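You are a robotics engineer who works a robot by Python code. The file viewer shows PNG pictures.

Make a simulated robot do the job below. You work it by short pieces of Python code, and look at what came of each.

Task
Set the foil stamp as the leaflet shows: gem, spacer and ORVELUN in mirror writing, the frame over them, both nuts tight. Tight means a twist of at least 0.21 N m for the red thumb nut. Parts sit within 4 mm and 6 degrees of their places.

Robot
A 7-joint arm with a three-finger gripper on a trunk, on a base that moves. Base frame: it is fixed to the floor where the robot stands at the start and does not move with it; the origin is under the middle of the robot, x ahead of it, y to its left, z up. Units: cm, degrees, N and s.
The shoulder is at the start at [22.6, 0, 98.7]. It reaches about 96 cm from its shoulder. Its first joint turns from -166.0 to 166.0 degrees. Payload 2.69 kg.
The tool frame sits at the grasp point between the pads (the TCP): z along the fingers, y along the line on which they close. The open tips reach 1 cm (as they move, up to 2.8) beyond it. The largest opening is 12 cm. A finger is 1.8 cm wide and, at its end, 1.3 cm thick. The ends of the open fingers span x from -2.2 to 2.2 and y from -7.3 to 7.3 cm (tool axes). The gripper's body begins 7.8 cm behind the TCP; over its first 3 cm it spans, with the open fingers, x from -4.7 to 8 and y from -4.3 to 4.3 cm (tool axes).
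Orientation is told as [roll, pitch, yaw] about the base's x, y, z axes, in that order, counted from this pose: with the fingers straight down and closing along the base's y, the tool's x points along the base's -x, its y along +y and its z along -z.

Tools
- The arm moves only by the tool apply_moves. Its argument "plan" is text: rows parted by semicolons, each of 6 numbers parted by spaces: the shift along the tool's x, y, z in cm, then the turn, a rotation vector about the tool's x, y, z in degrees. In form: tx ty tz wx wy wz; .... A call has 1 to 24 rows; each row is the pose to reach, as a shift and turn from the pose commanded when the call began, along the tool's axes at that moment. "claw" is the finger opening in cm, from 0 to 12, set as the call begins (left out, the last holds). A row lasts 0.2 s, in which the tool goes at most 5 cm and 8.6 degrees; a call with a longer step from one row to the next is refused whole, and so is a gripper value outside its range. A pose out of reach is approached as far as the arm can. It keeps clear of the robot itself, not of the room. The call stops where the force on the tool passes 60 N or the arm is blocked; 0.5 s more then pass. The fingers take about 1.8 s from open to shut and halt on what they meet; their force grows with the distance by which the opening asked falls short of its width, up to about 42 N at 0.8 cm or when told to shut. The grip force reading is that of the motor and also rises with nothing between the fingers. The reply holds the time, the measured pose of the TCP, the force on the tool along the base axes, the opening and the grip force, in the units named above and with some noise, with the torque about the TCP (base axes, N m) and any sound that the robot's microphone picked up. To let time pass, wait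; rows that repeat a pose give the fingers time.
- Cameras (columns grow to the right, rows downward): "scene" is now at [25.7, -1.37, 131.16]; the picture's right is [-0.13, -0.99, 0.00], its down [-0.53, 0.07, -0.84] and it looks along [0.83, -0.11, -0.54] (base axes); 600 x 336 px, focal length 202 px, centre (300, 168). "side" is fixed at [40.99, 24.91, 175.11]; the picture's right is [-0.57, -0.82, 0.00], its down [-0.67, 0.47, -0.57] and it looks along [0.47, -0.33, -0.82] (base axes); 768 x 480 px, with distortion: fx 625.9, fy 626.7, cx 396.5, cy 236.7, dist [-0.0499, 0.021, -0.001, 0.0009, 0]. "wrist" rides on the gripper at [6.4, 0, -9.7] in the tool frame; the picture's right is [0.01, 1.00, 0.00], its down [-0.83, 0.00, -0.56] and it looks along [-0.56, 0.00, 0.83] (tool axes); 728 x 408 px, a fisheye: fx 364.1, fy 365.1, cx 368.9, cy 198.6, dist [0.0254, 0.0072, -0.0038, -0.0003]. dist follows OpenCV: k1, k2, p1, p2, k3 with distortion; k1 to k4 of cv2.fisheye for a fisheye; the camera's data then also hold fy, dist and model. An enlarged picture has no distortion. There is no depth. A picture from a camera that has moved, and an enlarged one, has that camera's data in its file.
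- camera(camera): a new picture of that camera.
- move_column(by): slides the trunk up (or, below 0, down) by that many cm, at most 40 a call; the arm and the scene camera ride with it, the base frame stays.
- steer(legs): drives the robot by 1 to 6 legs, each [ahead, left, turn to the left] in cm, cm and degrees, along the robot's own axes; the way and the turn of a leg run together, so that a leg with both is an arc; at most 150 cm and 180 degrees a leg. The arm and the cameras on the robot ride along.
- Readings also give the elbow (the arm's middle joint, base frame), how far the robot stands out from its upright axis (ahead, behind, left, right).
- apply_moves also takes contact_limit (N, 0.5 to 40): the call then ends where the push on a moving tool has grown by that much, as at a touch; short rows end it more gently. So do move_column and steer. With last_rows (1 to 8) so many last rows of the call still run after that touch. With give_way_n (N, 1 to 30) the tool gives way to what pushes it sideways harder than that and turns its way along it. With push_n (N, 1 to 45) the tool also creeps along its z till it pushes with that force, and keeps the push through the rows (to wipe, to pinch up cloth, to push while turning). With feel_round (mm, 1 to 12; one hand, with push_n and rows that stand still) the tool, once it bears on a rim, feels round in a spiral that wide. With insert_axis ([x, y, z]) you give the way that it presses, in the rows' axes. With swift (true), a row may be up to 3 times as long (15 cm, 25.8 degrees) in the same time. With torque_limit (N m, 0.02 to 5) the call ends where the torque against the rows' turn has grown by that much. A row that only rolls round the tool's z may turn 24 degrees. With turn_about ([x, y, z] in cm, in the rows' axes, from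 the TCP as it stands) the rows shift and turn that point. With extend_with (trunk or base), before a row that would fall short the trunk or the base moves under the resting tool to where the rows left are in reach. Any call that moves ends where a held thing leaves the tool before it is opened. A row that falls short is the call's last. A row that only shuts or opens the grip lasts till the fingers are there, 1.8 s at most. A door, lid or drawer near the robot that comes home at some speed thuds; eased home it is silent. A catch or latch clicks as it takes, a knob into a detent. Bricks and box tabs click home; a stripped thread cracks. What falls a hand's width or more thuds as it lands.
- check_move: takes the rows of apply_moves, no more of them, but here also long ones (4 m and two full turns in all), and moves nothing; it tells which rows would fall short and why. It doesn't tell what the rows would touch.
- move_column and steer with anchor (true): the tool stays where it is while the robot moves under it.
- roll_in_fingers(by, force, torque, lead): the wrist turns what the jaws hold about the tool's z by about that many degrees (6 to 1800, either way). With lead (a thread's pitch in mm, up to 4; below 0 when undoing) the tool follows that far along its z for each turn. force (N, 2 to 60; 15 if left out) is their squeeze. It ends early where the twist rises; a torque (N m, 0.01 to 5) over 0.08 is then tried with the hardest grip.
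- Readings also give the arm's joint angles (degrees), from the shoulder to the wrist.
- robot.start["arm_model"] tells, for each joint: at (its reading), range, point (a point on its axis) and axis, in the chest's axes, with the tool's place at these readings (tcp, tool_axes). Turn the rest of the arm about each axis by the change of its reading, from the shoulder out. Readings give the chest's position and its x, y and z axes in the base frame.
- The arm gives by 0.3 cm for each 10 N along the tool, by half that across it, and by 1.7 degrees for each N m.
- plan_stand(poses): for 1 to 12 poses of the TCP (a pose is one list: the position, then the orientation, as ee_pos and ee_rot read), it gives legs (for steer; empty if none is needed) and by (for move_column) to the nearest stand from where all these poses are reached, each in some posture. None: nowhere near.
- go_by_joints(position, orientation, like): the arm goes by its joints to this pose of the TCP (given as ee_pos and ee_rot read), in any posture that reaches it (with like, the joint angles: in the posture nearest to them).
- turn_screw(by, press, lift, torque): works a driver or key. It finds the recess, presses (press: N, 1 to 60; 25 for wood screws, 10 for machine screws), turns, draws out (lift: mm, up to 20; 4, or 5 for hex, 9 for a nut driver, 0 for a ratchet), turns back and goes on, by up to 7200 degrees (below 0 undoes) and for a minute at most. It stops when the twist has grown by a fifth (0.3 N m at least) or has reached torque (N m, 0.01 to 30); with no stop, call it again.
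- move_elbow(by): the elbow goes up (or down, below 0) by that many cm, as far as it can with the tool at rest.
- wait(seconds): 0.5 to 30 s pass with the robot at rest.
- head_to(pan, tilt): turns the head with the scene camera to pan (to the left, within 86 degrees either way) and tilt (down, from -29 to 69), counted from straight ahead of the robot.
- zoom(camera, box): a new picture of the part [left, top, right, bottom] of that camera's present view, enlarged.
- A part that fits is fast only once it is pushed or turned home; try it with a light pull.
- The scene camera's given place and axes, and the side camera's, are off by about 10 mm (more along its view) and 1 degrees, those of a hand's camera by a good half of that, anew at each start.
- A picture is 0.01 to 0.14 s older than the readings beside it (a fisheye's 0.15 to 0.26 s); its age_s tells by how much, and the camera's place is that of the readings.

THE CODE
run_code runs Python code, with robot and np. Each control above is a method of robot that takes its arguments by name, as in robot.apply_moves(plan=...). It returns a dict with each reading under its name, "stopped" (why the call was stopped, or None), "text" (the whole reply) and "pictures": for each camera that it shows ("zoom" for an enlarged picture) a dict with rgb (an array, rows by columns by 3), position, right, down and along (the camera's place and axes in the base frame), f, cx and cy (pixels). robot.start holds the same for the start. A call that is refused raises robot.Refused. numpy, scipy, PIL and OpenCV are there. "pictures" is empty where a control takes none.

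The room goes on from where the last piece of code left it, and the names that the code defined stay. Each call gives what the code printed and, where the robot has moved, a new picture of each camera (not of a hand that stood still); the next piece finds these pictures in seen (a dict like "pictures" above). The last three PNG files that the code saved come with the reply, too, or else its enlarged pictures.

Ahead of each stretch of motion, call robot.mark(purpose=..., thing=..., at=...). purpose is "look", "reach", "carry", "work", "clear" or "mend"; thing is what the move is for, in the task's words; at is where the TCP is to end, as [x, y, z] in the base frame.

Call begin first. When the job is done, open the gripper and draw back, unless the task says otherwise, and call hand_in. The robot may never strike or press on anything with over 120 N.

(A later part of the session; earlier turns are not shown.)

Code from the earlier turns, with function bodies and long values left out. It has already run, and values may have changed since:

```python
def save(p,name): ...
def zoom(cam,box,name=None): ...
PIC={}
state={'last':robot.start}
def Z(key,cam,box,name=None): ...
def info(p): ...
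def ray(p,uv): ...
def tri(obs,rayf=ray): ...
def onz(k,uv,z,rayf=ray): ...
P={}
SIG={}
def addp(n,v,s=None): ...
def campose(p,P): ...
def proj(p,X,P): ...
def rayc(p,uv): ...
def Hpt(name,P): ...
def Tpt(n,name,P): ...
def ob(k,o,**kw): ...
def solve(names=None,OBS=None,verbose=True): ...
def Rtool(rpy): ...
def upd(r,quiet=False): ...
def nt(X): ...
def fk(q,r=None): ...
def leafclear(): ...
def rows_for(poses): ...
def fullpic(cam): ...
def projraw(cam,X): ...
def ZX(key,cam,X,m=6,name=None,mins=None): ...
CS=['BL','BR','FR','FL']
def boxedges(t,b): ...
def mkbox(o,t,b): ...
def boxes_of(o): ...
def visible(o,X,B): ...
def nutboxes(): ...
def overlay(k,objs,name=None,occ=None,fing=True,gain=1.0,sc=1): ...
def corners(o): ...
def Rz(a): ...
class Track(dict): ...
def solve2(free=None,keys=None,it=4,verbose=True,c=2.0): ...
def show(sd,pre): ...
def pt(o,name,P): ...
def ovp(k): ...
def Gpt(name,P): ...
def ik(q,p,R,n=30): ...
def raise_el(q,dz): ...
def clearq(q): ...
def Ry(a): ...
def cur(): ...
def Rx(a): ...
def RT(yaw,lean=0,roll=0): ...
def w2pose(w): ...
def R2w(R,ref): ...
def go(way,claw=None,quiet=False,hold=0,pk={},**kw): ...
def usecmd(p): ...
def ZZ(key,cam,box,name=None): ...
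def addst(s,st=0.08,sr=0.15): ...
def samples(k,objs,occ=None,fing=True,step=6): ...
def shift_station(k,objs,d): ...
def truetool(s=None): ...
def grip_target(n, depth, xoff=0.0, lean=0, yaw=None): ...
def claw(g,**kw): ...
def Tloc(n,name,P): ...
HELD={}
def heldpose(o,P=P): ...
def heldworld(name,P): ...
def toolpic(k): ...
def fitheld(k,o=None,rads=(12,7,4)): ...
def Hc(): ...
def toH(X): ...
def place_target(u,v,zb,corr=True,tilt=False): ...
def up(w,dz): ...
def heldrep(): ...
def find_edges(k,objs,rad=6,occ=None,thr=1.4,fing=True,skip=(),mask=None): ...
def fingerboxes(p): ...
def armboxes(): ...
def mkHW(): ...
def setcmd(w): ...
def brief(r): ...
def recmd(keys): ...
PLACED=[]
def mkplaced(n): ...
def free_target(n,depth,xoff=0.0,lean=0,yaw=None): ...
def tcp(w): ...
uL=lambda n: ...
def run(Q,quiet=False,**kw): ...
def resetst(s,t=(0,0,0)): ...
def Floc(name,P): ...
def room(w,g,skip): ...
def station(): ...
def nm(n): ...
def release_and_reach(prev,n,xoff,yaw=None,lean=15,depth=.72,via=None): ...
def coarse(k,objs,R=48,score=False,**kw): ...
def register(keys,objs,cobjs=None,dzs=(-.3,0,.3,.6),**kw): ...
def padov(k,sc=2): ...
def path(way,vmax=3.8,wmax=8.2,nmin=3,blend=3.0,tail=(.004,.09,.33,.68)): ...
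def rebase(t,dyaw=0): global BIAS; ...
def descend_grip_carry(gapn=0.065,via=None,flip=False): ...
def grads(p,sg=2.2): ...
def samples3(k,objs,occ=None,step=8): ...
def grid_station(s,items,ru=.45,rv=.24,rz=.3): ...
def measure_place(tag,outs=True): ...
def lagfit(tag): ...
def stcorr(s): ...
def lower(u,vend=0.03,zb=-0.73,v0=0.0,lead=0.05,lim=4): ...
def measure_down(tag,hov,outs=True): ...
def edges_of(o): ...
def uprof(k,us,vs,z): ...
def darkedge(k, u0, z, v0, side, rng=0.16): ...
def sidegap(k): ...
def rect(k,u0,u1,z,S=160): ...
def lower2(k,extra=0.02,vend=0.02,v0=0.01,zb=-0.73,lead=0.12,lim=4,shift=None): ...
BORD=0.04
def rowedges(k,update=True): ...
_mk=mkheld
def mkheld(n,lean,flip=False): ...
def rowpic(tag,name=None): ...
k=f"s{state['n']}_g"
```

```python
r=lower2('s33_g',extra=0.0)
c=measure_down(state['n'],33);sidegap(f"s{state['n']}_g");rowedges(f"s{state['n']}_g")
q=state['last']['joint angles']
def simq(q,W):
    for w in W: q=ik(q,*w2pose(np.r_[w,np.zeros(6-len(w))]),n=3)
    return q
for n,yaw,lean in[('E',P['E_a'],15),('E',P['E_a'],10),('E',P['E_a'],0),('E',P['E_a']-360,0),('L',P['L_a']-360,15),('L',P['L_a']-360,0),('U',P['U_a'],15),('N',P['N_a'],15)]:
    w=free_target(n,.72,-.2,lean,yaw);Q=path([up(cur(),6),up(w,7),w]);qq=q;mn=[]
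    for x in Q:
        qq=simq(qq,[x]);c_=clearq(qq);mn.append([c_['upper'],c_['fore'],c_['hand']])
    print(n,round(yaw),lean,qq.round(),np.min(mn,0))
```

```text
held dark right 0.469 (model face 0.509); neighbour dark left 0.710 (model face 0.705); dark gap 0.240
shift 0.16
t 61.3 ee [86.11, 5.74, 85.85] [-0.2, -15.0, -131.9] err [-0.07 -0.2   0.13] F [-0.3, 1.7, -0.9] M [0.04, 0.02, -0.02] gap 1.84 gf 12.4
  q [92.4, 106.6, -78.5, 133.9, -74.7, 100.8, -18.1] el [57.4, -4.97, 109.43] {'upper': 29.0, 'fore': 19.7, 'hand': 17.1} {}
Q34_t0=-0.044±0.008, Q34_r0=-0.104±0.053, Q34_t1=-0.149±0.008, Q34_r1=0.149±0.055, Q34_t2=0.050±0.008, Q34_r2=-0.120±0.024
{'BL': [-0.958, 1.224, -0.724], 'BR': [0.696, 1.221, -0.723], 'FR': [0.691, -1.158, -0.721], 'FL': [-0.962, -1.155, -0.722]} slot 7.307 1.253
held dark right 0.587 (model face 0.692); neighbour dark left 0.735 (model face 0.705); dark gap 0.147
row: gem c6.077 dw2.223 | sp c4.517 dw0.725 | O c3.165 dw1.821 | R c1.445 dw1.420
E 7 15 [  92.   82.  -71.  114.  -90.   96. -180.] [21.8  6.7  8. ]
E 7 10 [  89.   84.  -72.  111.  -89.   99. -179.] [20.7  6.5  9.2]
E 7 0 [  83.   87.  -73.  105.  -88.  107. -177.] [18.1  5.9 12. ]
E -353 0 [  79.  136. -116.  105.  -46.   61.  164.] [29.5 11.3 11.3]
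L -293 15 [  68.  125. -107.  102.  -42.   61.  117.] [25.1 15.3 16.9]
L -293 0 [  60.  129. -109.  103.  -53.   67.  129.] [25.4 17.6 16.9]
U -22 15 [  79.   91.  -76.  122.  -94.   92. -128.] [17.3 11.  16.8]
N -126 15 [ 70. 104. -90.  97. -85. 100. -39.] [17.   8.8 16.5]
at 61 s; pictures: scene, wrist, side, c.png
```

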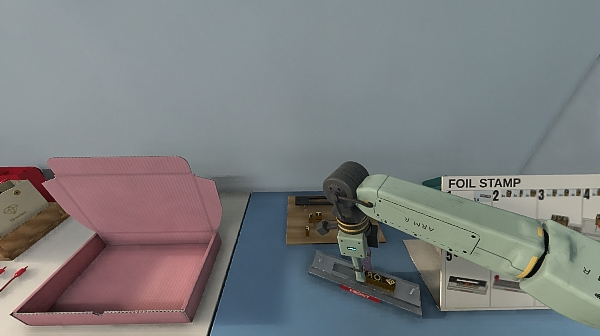

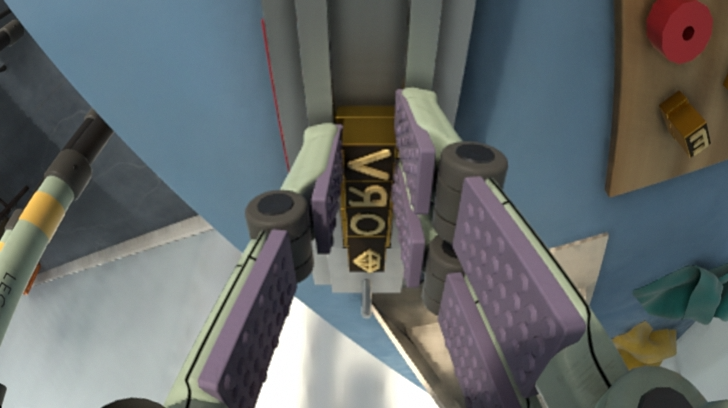

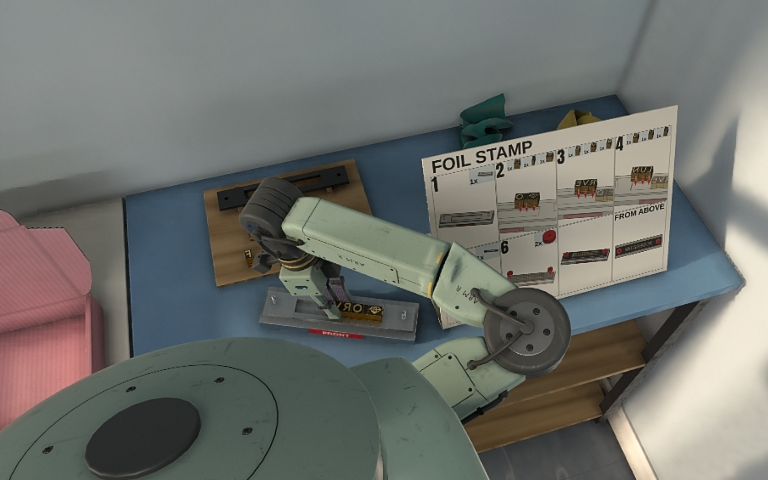

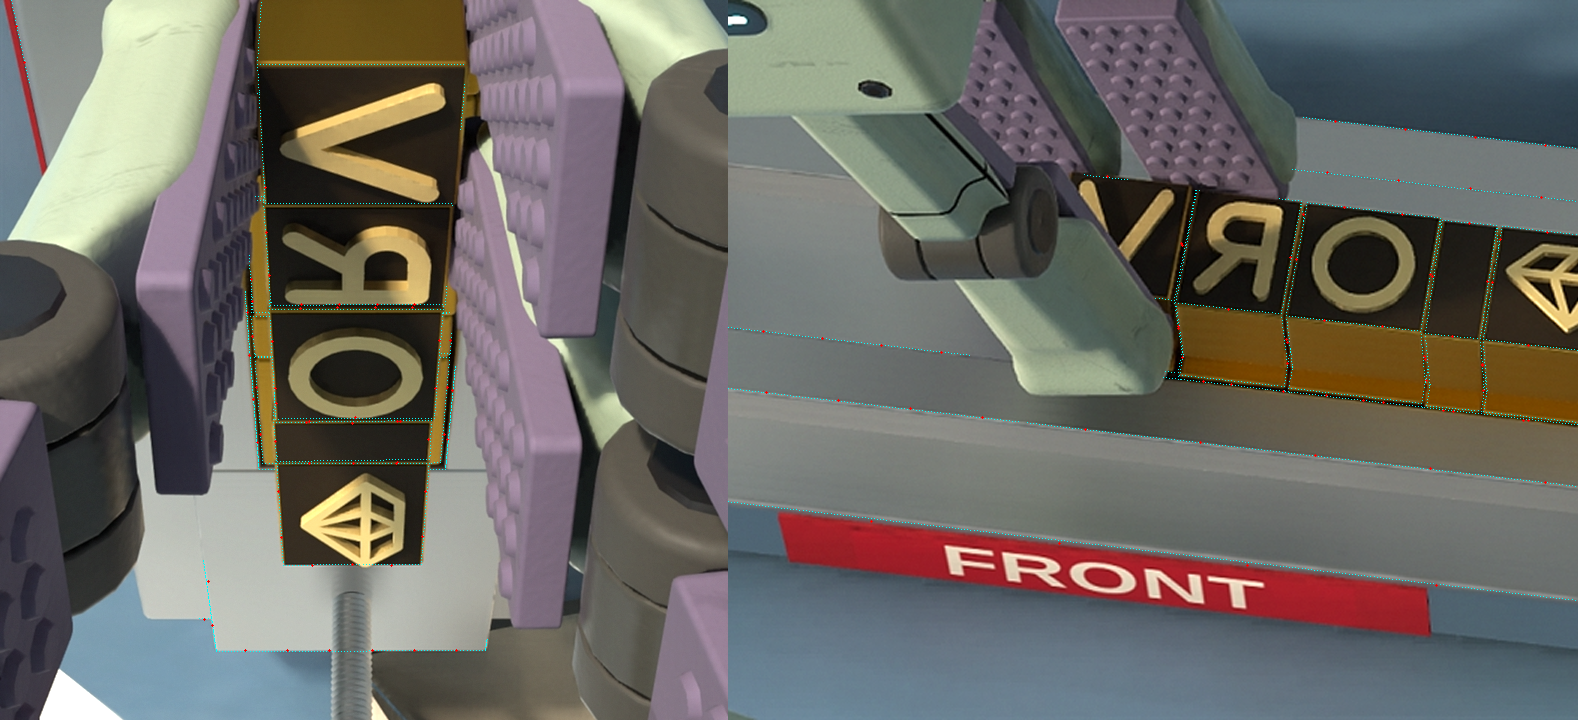

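```python
def _mkp(n,u=None):
    o=mkplaced0(n)
    if state.get('uset') is not None: addp(o+'_u',state.pop('uset'),.03)
    return o
mkplaced0=mkplaced;mkplaced=_mkp
state['uset']=0.587-(P['V_w']-.03)/2
release_and_reach('V','E',0.27,yaw=P['E_a']-180,lean=0,depth=.95)
w=grip_target(*state['pick']);print(state['pick'],w,clearq(ik(state['last']['joint angles'],*w2pose(np.r_[w,0]))),room(w,2.6,['E']))
```

```text
placed V -0.22480775562352862 0.03336721530555883
t 64.6 ee [97.63, -4.46, 87.48] [-0.1, -0.1, -172.4] err [-0.   -0.17  0.24] F [-0.4, -0.7, 0.3] M [0.01, 0.0, 0.02] gap 2.56 gf 0.1
  q [85.4, 104.8, -83.4, 103.9, -73.9, 92.8, -0.2] el [61.58, -5.76, 108.17] {'upper': 24.8, 'fore': 9.0, 'hand': 12.5} {}
E_x=97.769±0.003, E_y=-4.330±0.003, E_a=7.545±0.192, E_w=1.341±0.004, Q36_t0=0.109±0.016, Q36_r0=0.049±0.109, Q36_t1=-0.172±0.011, Q36_r1=-0.010±0.132, Q36_t2=0.184±0.028, Q36_r2=-0.104±0.138
row -0.22480775562352862
('E', 0.95, 0.27, 0, -172.45517398866554) [  97.393   -4.194   81.682 -172.351    0.   ] {'el': array([ 61.3,  -6. , 107. ]), 'upper': 24.4, 'fore': 7.4, 'hand': 12.4} {}
at 65 s; pictures: scene, wrist, side, a.png
```

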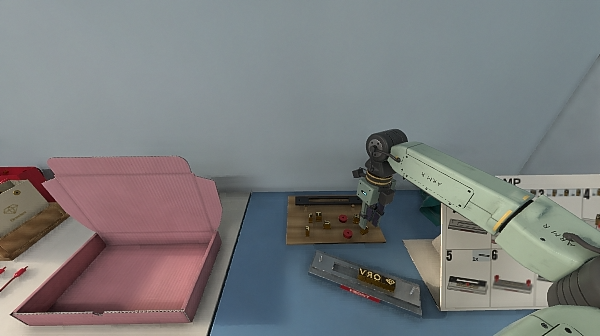

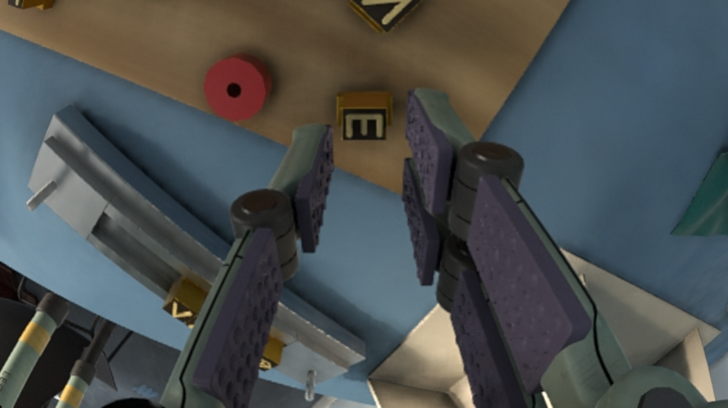

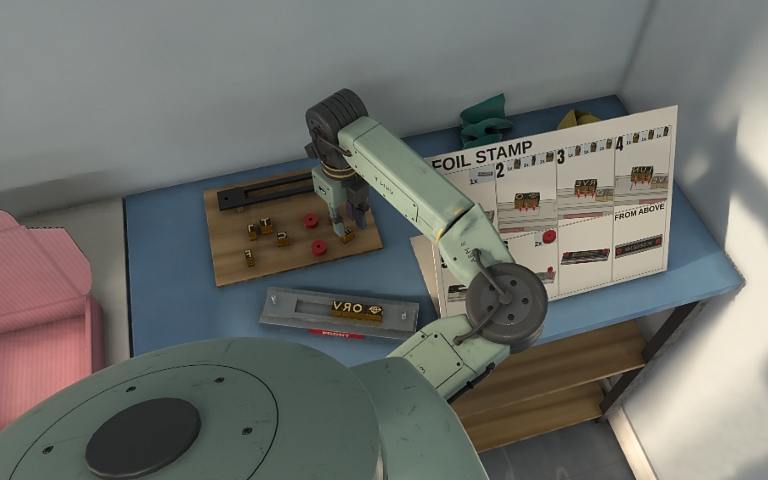

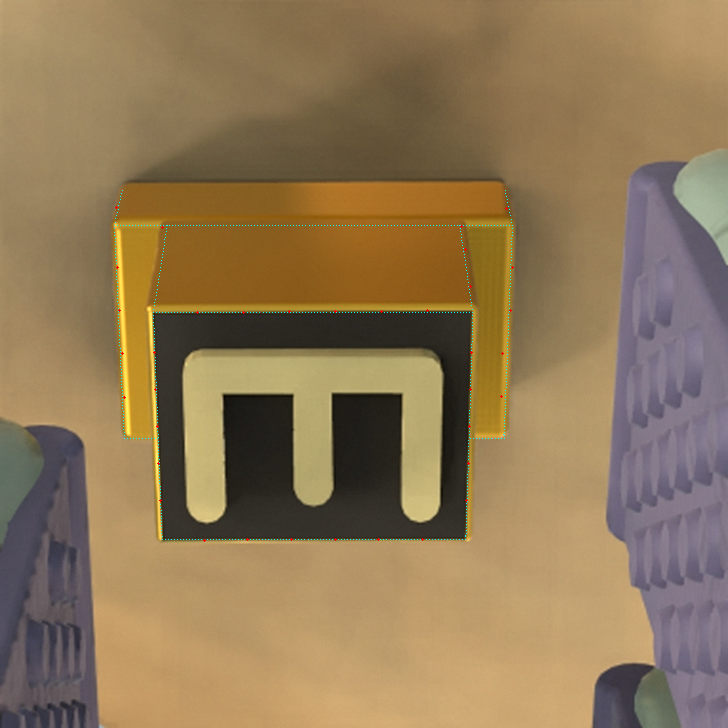

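```python
X=np.concatenate([corners(o_) for o_ in PLACED]);ZX('s36_row','side',X,12);rowedges('s36_row');overlay('s36_row',['H']+PLACED,'c.png',sc=1.5,gain=1.3)
ZZ('w36_nut','wrist',[190,40,290,135])
state['pyaw']=-312
descend_grip_carry(0.25,flip=True)
```

```text
row: gem c6.082 dw2.223 | sp c4.517 dw0.725 | O c3.167 dw1.826 | R c1.445 dw1.425 | V c-0.230 dw1.634
t 67.1 ee [97.51, -4.23, 84.6] [-0.2, -0.2, -172.4] err [-0.01 -0.12  0.15] F [-0.3, 0.3, 0.4] M [0.02, -0.02, 0.04] gap 1.82 gf 11.9
  q [85.7, 102.9, -85.8, 105.7, -76.3, 90.6, 0.7] el [61.4, -6.32, 107.13] {'upper': 24.3, 'fore': 8.2, 'hand': 12.5} {'mean force': [0.12, 0.17, 0.12]}
t 72.3 ee [87.1, 7.06, 86.97] [0.2, 0.0, 47.9] err [ 0.04 -0.06  0.16] F [-0.8, 0.5, -0.6] M [0.01, 0.0, 0.01] gap 1.82 gf 11.7
  q [101.4, 109.3, -76.3, 133.6, -66.7, 86.2, 153.3] el [52.55, -2.9, 111.38] {'upper': 33.6, 'fore': 19.7, 'hand': 18.1} {}
E#h n 24 t [ 0.306 -0.014  2.277] r [0.166 0.321 0.212] sd [0.01 0.   0.02 0.17 0.12 0.22]
w39_h n94 med0.53; w39_i n16 med0.21; s39_g n79 med0.60; c39_g n80 med0.55; w39_g@ n24 med0.36
V#p_u=-0.213±0.006, V#p_v=0.029±0.006, V#p_a=-0.040±0.488, Q39_t0=0.002±0.007, Q39_r0=0.105±0.073, Q39_t1=-0.202±0.007, Q39_r1=-0.033±0.077, Q39_t2=0.004±0.011, Q39_r2=-0.023±0.051
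{'BL': [-2.734, 1.193, 0.491], 'BR': [-1.393, 1.199, 0.481], 'FR': [-1.383, -1.18, 0.475], 'FL': [-2.724, -1.186, 0.485]} slot 7.307 1.253
neighbour left face -1.04
at 72 s; pictures: scene, wrist, side, c.png, a.png, b.png
```

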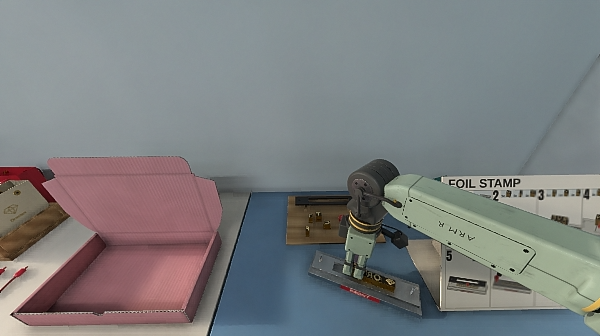

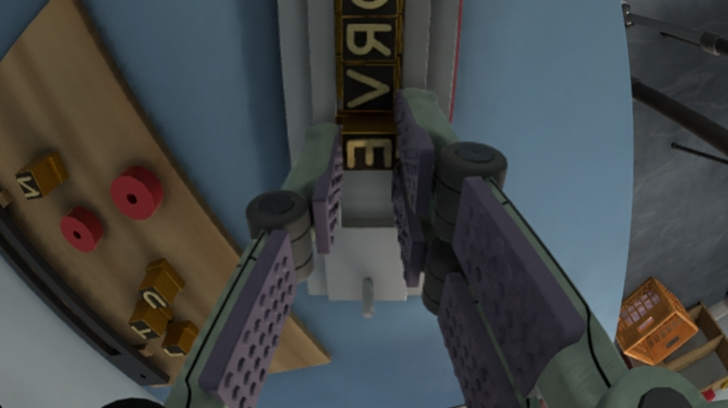

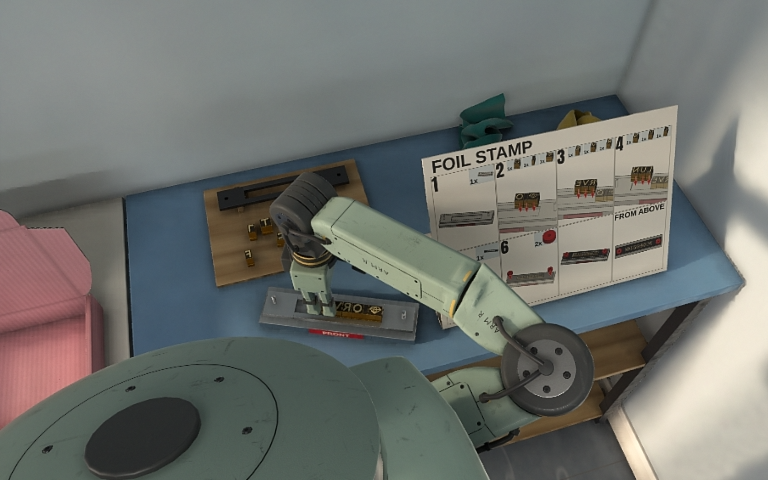

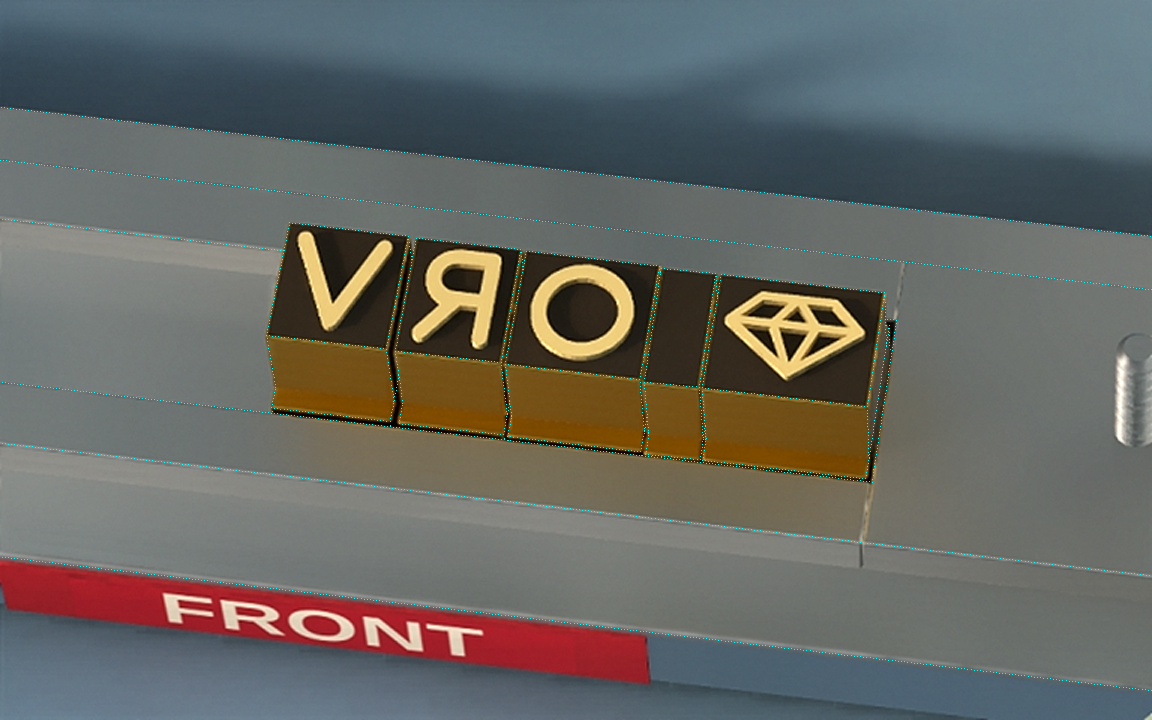

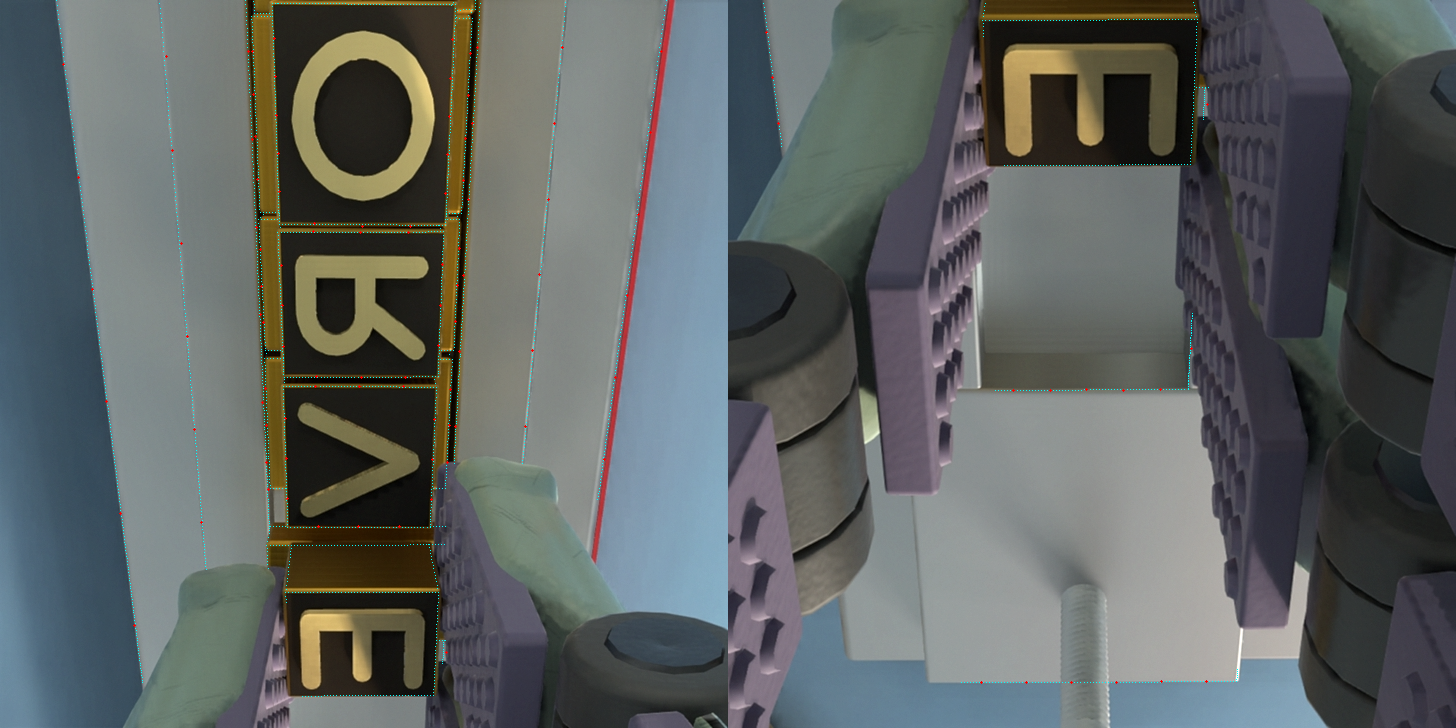

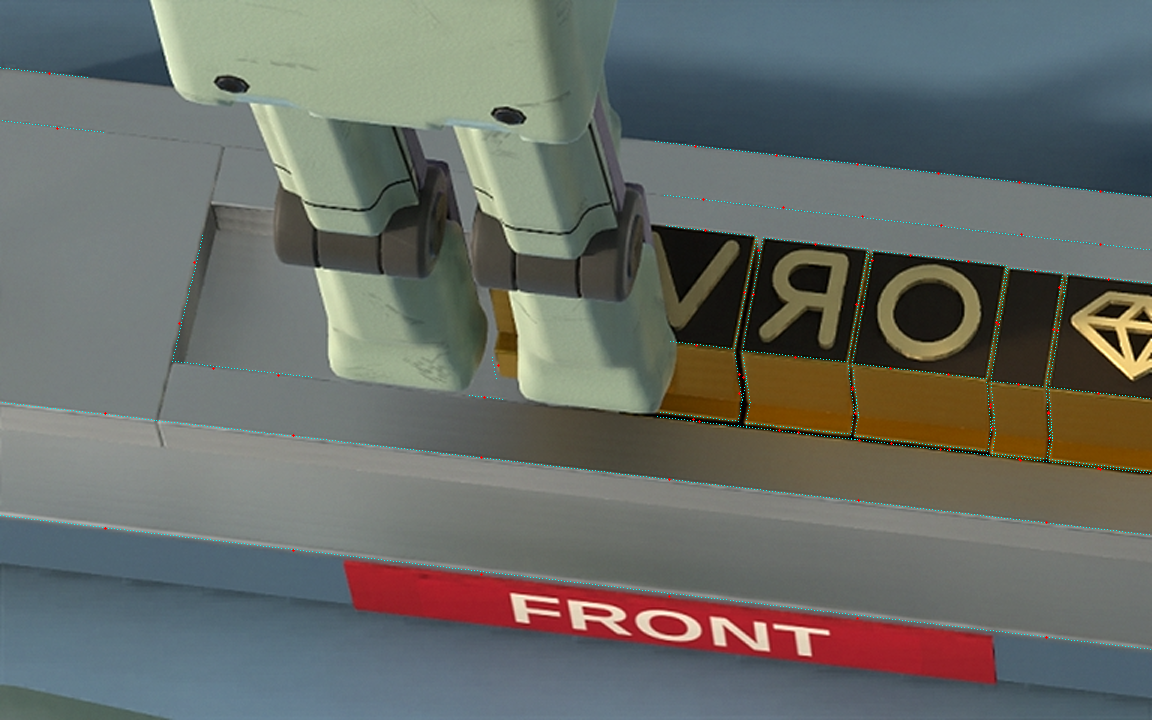

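```python
r=lower2(None,extra=0.04,vend=-0.015,v0=-0.015,shift=0.32)
c=measure_down(state['n'],39);rowedges(f"s{state['n']}_g",False)
overlay(f"w{state['n']}_h",['H']+PLACED,'a.png',gain=1.4);
```

```text
shift 0.32
STOPPED: stopped in row 6: the force on the tool changed by as much as was asked; the commanded pos | rows 7
t 73.9 ee [86.83, 6.8, 86.33] [0.0, 0.0, 48.1] err [-0.1  -0.2   0.18] F [0.1, -0.2, 0.2] M [-0.03, -0.02, 0.0] gap 1.82 gf 12.2
  q [101.8, 108.9, -77.2, 134.1, -67.7, 85.7, 153.0] el [52.18, -3.3, 111.09] {'upper': 33.6, 'fore': 19.4, 'hand': 17.8} {}
Q40_t0=-0.045±0.005, Q40_r0=0.119±0.061, Q40_t1=-0.235±0.005, Q40_r1=0.000±0.061, Q40_t2=-0.017±0.009, Q40_r2=0.206±0.035
{'BL': [-2.501, 1.163, -0.189], 'BR': [-1.16, 1.169, -0.196], 'FR': [-1.151, -1.21, -0.202], 'FL': [-2.492, -1.216, -0.195]} slot 7.307 1.253
row: sp c4.529 dw0.720 | O c3.172 dw1.831 | R c1.470 dw1.425 | V c-0.113 dw1.594
at 74 s; pictures: scene, wrist, side, c.png, a.png
```

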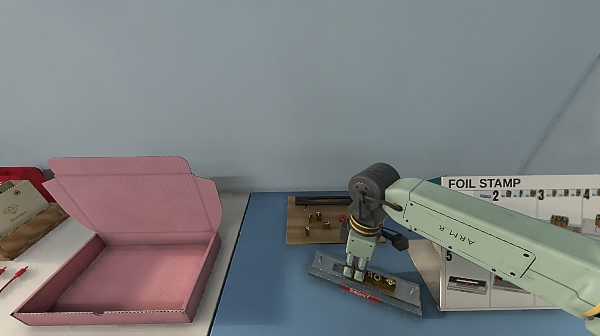

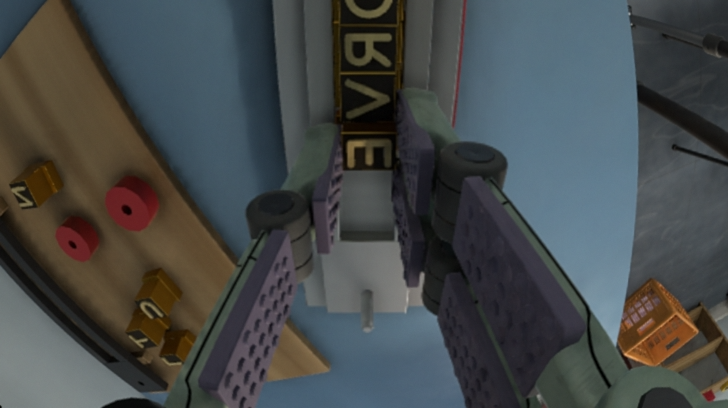

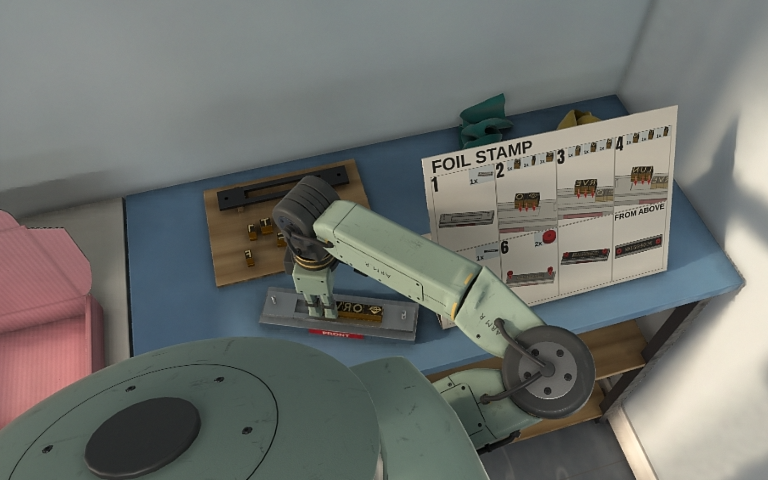

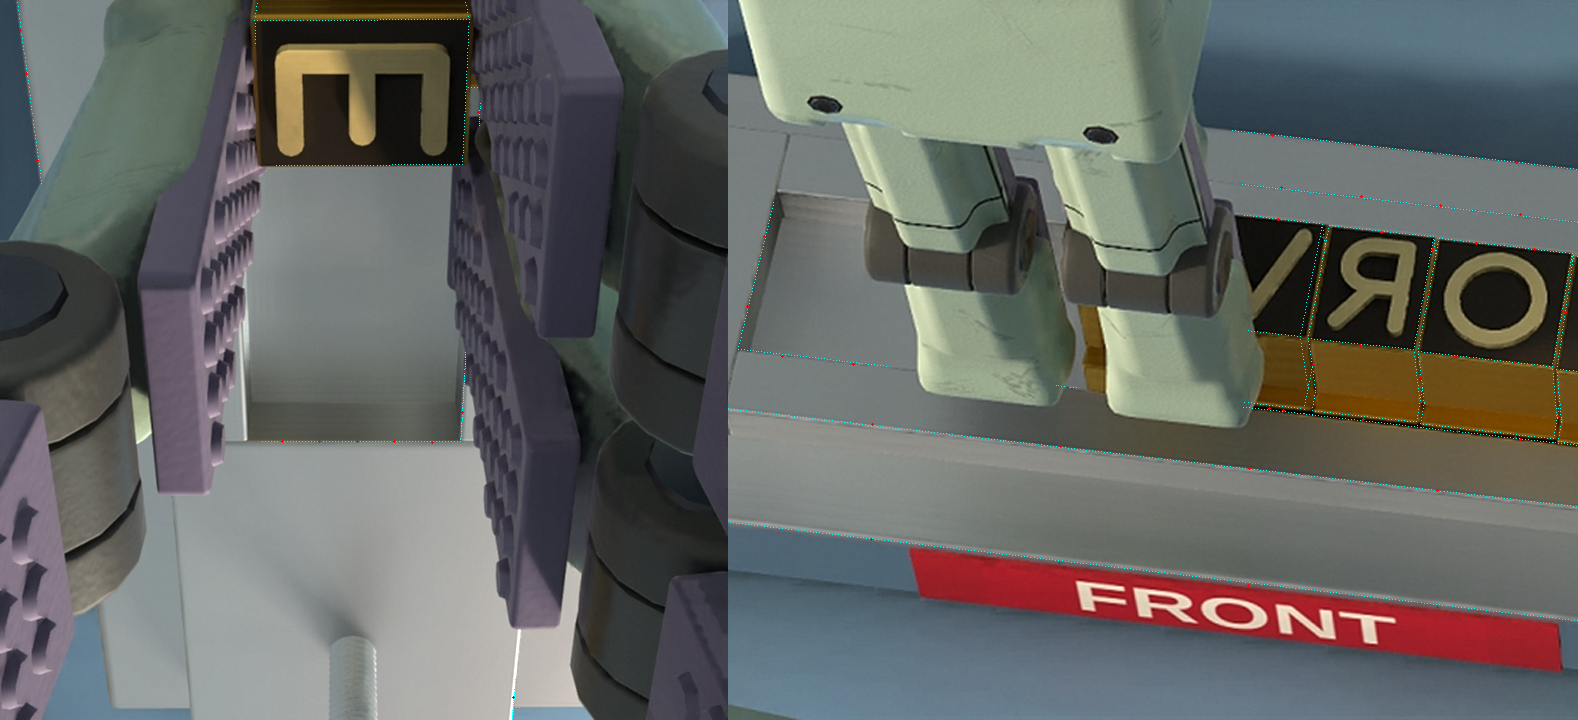

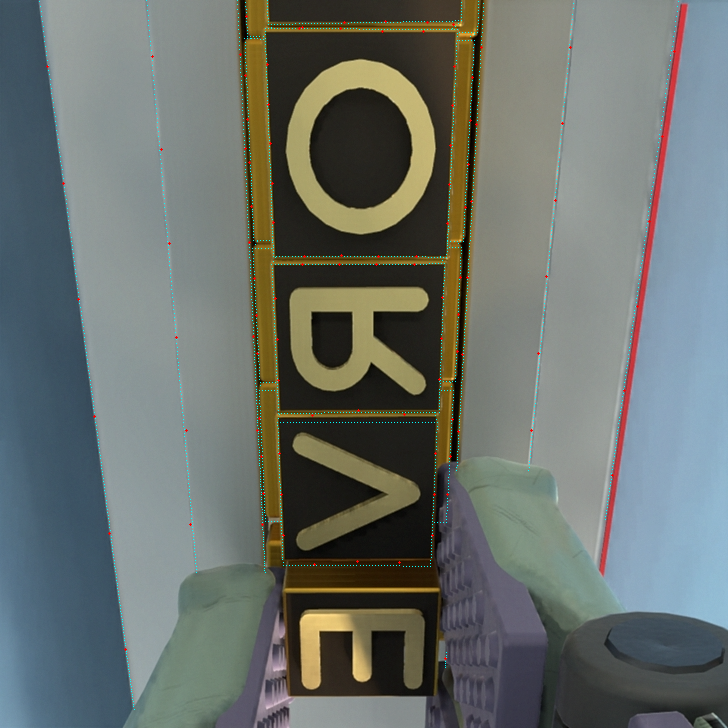

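```python
addp('V#p_u',-0.133,.02);addp('R#p_u',1.47,.015);addp('O#p_u',3.172,.015);addp('sp#p_u',4.529,.015)
c=measure_down(40,39,outs=False);print(c)
gapEV=(-0.133-0.857)-(c[0]+P['E_w']/2+.02);print('gap',gapEV)
u=c[0]+max(gapEV-0.04,0)
r=go([place_target(c[0],-0.02,-0.5),place_target(u,-0.02,-0.68),place_target(u,-0.02,-0.72)],pk=dict(vmax=.25,blend=.1,tail=(.05,.3,.7)),contact_limit=4)
c=measure_down(state['n'],39);rowedges(f"s{state['n']}_g",False)
overlay(f"w{state['n']}_h",['H']+PLACED,'a.png',gain=1.4);
```

```text
Q40_t0=-0.063±0.005, Q40_r0=0.194±0.061, Q40_t1=-0.260±0.005, Q40_r1=-0.044±0.061, Q40_t2=-0.007±0.009, Q40_r2=0.197±0.035
{'BL': [-2.476, 1.164, -0.18], 'BR': [-1.136, 1.17, -0.189], 'FR': [-1.126, -1.21, -0.194], 'FL': [-2.467, -1.215, -0.185]} slot 7.307 1.253
[-1.801 -0.023 -0.187]
gap 0.12094845720995995
t 75.3 ee [86.94, 6.78, 85.87] [0.0, 0.0, 47.7] err [ 0.05 -0.17  0.26] F [2.3, -1.7, 0.0] M [-0.06, -0.11, 0.0] gap 1.82 gf 11.3
  q [101.8, 108.8, -77.9, 134.4, -68.4, 85.1, 153.6] el [52.13, -3.28, 111.07] {'upper': 33.5, 'fore': 19.3, 'hand': 17.8} {}
Q41_t0=-0.031±0.004, Q41_r0=0.212±0.059, Q41_t1=-0.207±0.004, Q41_r1=-0.046±0.059, Q41_t2=0.055±0.008, Q41_r2=0.075±0.038
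{'BL': [-2.46, 1.165, -0.65], 'BR': [-1.119, 1.162, -0.658], 'FR': [-1.125, -1.217, -0.665], 'FL': [-2.465, -1.214, -0.657]} slot 7.307 1.253
row: sp c4.529 dw0.725 | O c3.172 dw1.821 | R c1.473 dw1.420 | V c-0.083 dw1.544?
at 75 s; pictures: scene, wrist, side, c.png, a.png
```

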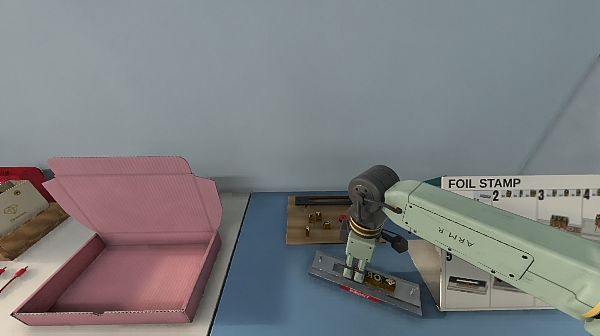

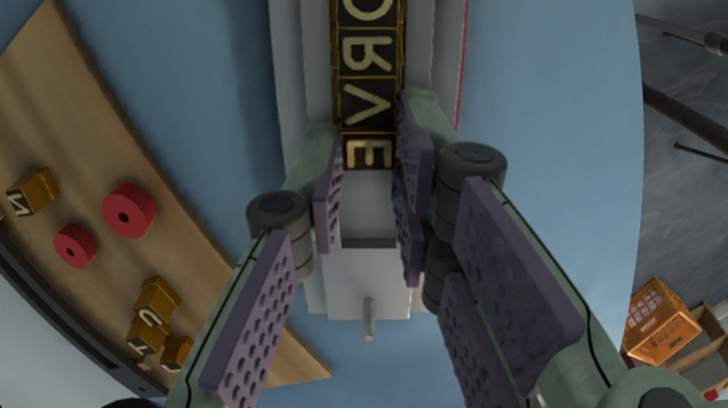

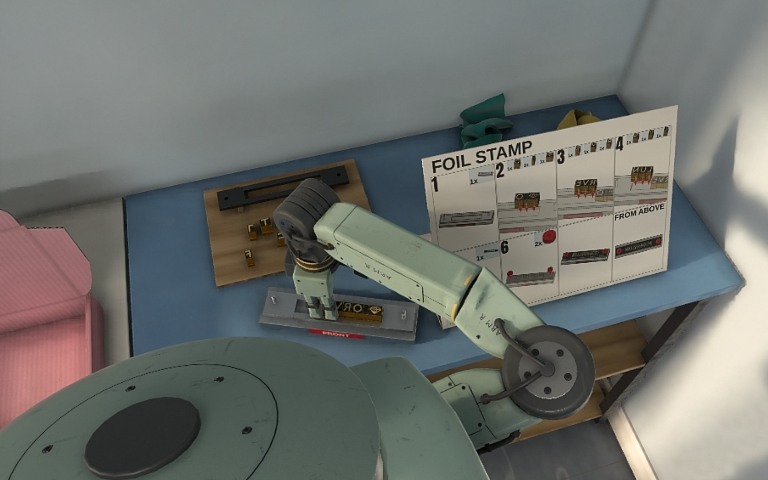

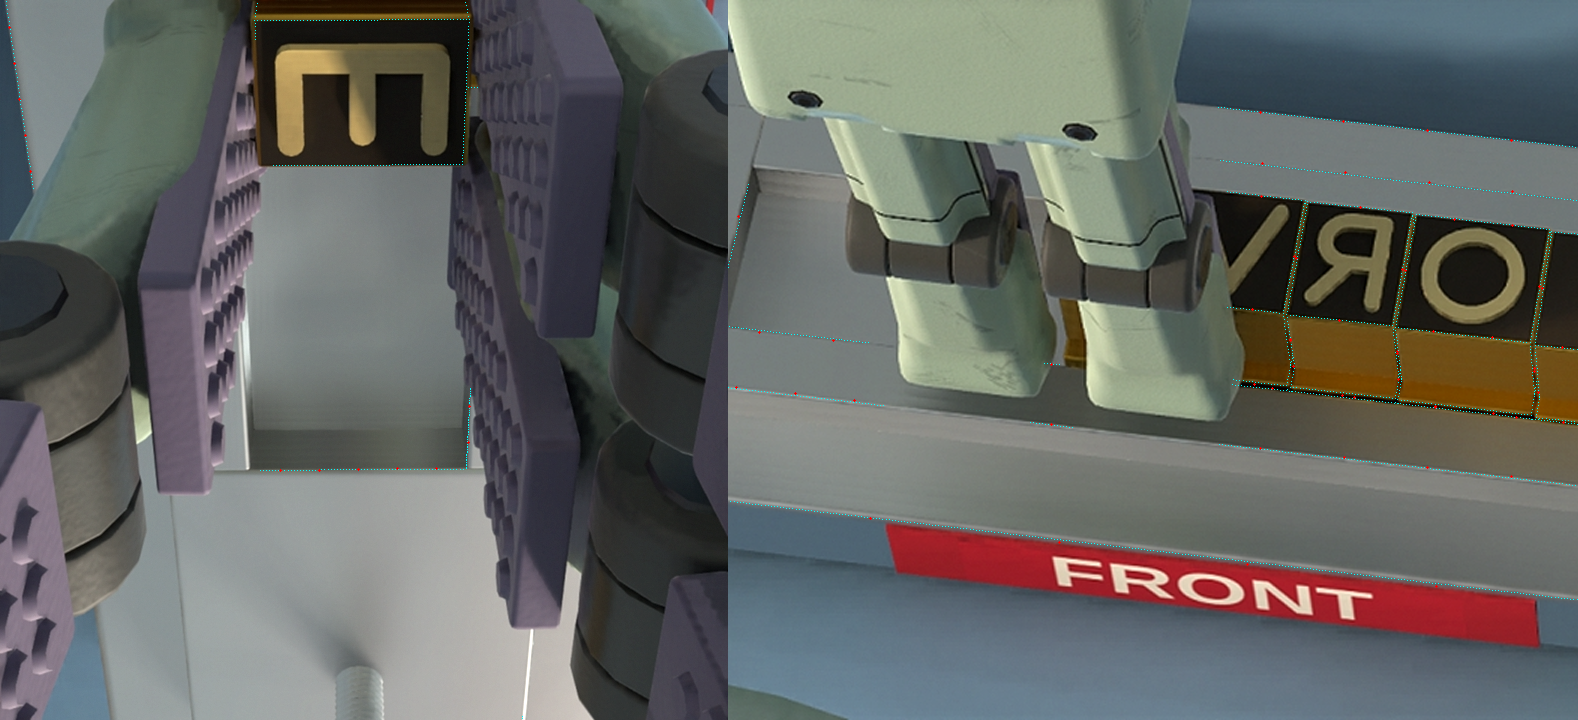

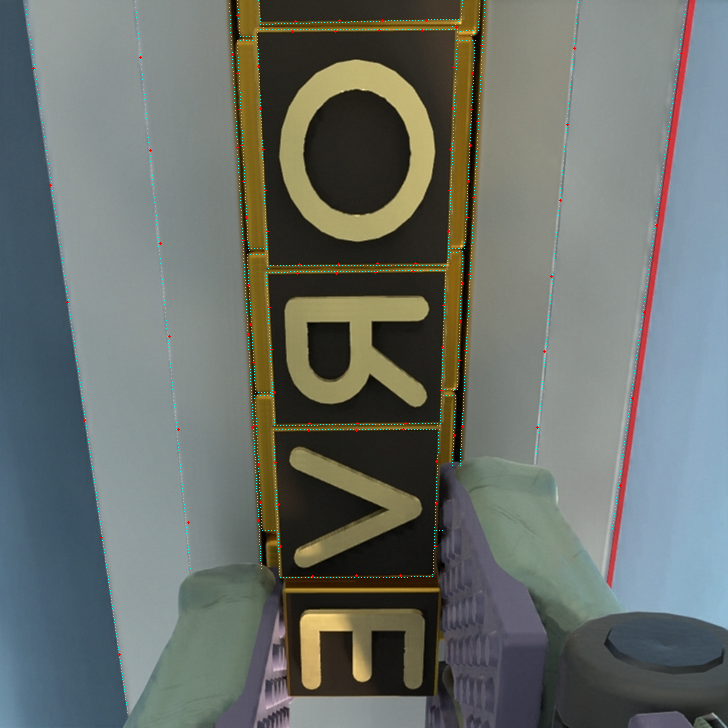

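```python
state['pyaw']=-132
print(room(free_target('L',.95,-.26,0),2.6,['L']))
release_and_reach('E','L',-0.26,yaw=P['L_a']-360,lean=0,depth=.95)
t=state['n'];ZZ(f'w{t}_w','wrist',[250,0,480,170]);s=station()
for rad in(6,4):
    find_edges(f'w{t}_w',['L','TT','U','F'],rad=rad);sd=solve2(free=lambda x:x.startswith((s+'_','L_','TT_')),verbose=False,it=2)
show(sd,[s+'_','L_']);overlay(f'w{t}_w',['L','TT','U','F'],'b.png',gain=1.4)
w=grip_target(*state['pick']);print(state['pick'],w,clearq(ik(state['last']['joint angles'],*w2pose(np.r_[w,0]))),room(free_target('L',.95,-.26,0),2.6,['L']))
```

```text
{'TT': 0.41}
placed E -1.7923720386914155 -0.02619432936382324
t 78.6 ee [108.04, 9.15, 87.45] [0.2, -0.1, 67.0] err [-0.14 -0.2   0.21] F [0.8, 0.1, 0.2] M [0.0, -0.01, 0.02] gap 2.55 gf 0.0
  q [64.1, 106.8, -85.8, 101.5, -72.5, 90.7, 138.8] el [74.3, -3.55, 109.66] {'upper': 16.3, 'fore': 14.0, 'hand': 29.4} {}
L_x=108.147±0.008, L_y=9.510±0.007, L_a=67.076±0.235, L_w=1.254±0.005, Q43_t0=-0.052±0.014, Q43_r0=0.441±0.119, Q43_t1=-0.252±0.018, Q43_r1=0.117±0.109, Q43_t2=0.156±0.028, Q43_r2=0.034±0.144
row -1.7923720386914155
L_x=108.151±0.005, L_y=9.521±0.005, L_a=67.112±0.198, L_w=1.251±0.004, Q43_t0=-0.041±0.010, Q43_r0=0.529±0.099, Q43_t1=-0.237±0.011, Q43_r1=0.148±0.094, Q43_t2=0.130±0.013, Q43_r2=0.004±0.062
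('L', 0.95, -0.26, 0, -292.9238667597342) [ 108.09     9.518   81.736 -292.928    0.   ] {'el': array([ 74.5,  -3.9, 108.3]), 'upper': 15.3, 'fore': 11.6, 'hand': 29.7} {'TT': 0.43}
at 79 s; pictures: scene, wrist, side, a.png, b.png
```

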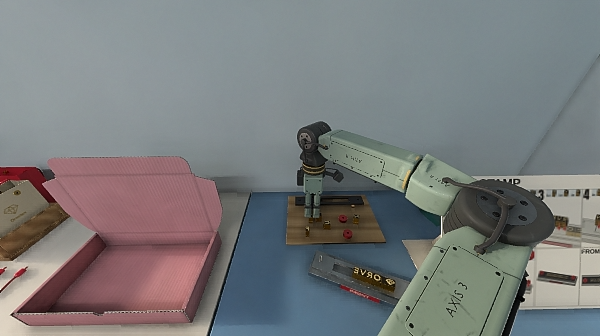

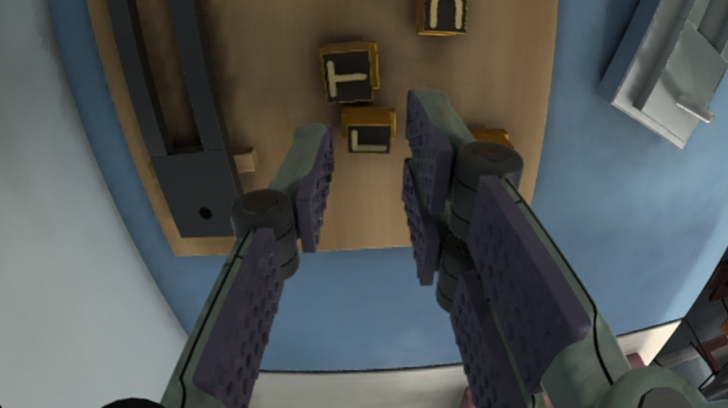

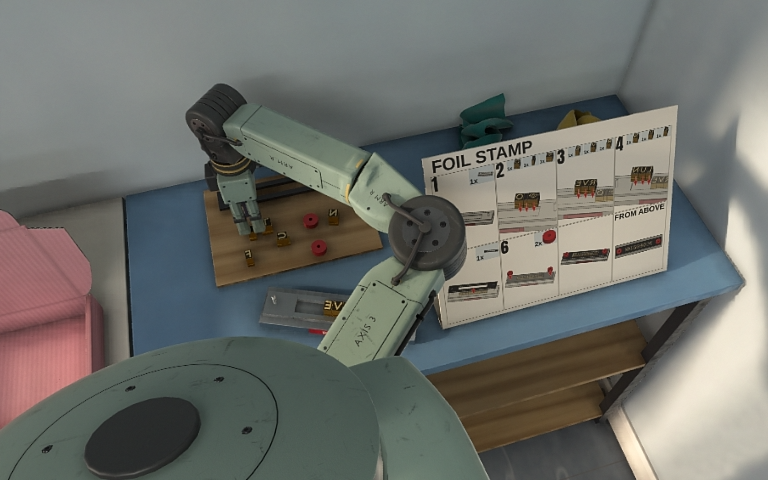

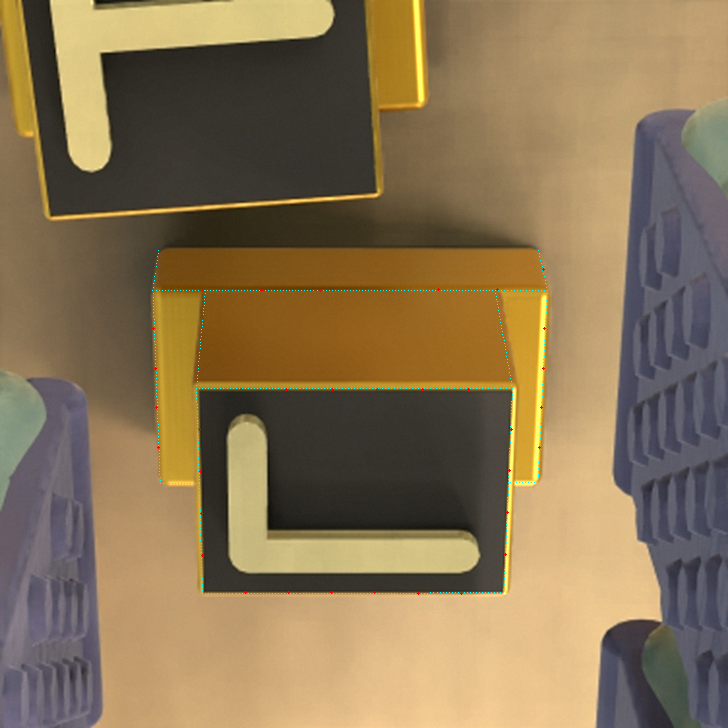

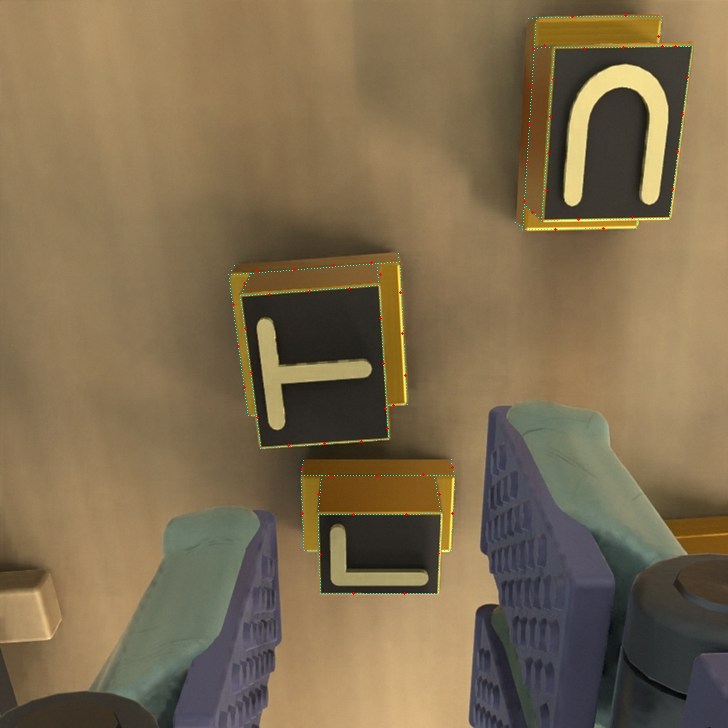

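```python
descend_grip_carry(0.12);k=f"s{state['n']}_g";rowedges(k);sidegap(k)
```

```text
t 80.8 ee [108.2, 9.57, 84.74] [0.2, -0.1, 67.0] err [-0.02 -0.03  0.23] F [0.3, 0.5, -1.4] M [0.04, 0.0, 0.02] gap 1.8 gf 9.1
  q [63.9, 105.1, -88.2, 103.2, -74.6, 88.3, 139.9] el [74.61, -3.77, 108.37] {'upper': 15.4, 'fore': 13.2, 'hand': 29.7} {'mean force': [0.13, 0.04, 0.32]}
t 86.8 ee [87.89, 7.9, 87.08] [-0.1, 0.0, -131.9] err [-0.09 -0.15  0.24] F [0.7, 0.1, -0.7] M [-0.01, -0.02, 0.02] gap 1.8 gf 11.7
  q [96.4, 99.1, -72.3, 133.5, -71.0, 96.3, -20.9] el [54.69, -5.62, 105.59] {'upper': 29.0, 'fore': 19.1, 'hand': 19.1} {}
L#h n 29 t [-0.171  0.003  2.226] r [0.023 0.458 0.039] sd [0.01 0.   0.02 0.19 0.12 0.22]
w47_h n38 med0.37; w47_i n75 med0.59; s47_g n82 med0.67; c47_g n83 med0.52; w47_g@ n29 med0.55
E#p_u=-1.792±0.008, E#p_v=-0.030±0.009, E#p_a=1.078±0.809, Q47_t0=-0.066±0.008, Q47_r0=0.301±0.089, Q47_t1=-0.207±0.009, Q47_r1=0.183±0.089, Q47_t2=0.034±0.010, Q47_r2=0.020±0.024
{'BL': [-4.095, 1.178, 0.587], 'BR': [-2.844, 1.179, 0.575], 'FR': [-2.842, -1.2, 0.588], 'FL': [-4.093, -1.201, 0.6]} slot 7.307 1.253
neighbour left face -2.463
row: O c3.177 dw1.831 | R c1.473 dw1.430 | V c-0.123 dw1.624 | E c-1.707 dw1.351?
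held dark right -2.866 (model face -2.821); neighbour dark left -2.383 (model face -2.463); dark gap 0.483
at 87 s; pictures: scene, wrist, side, a.png, b.png
```

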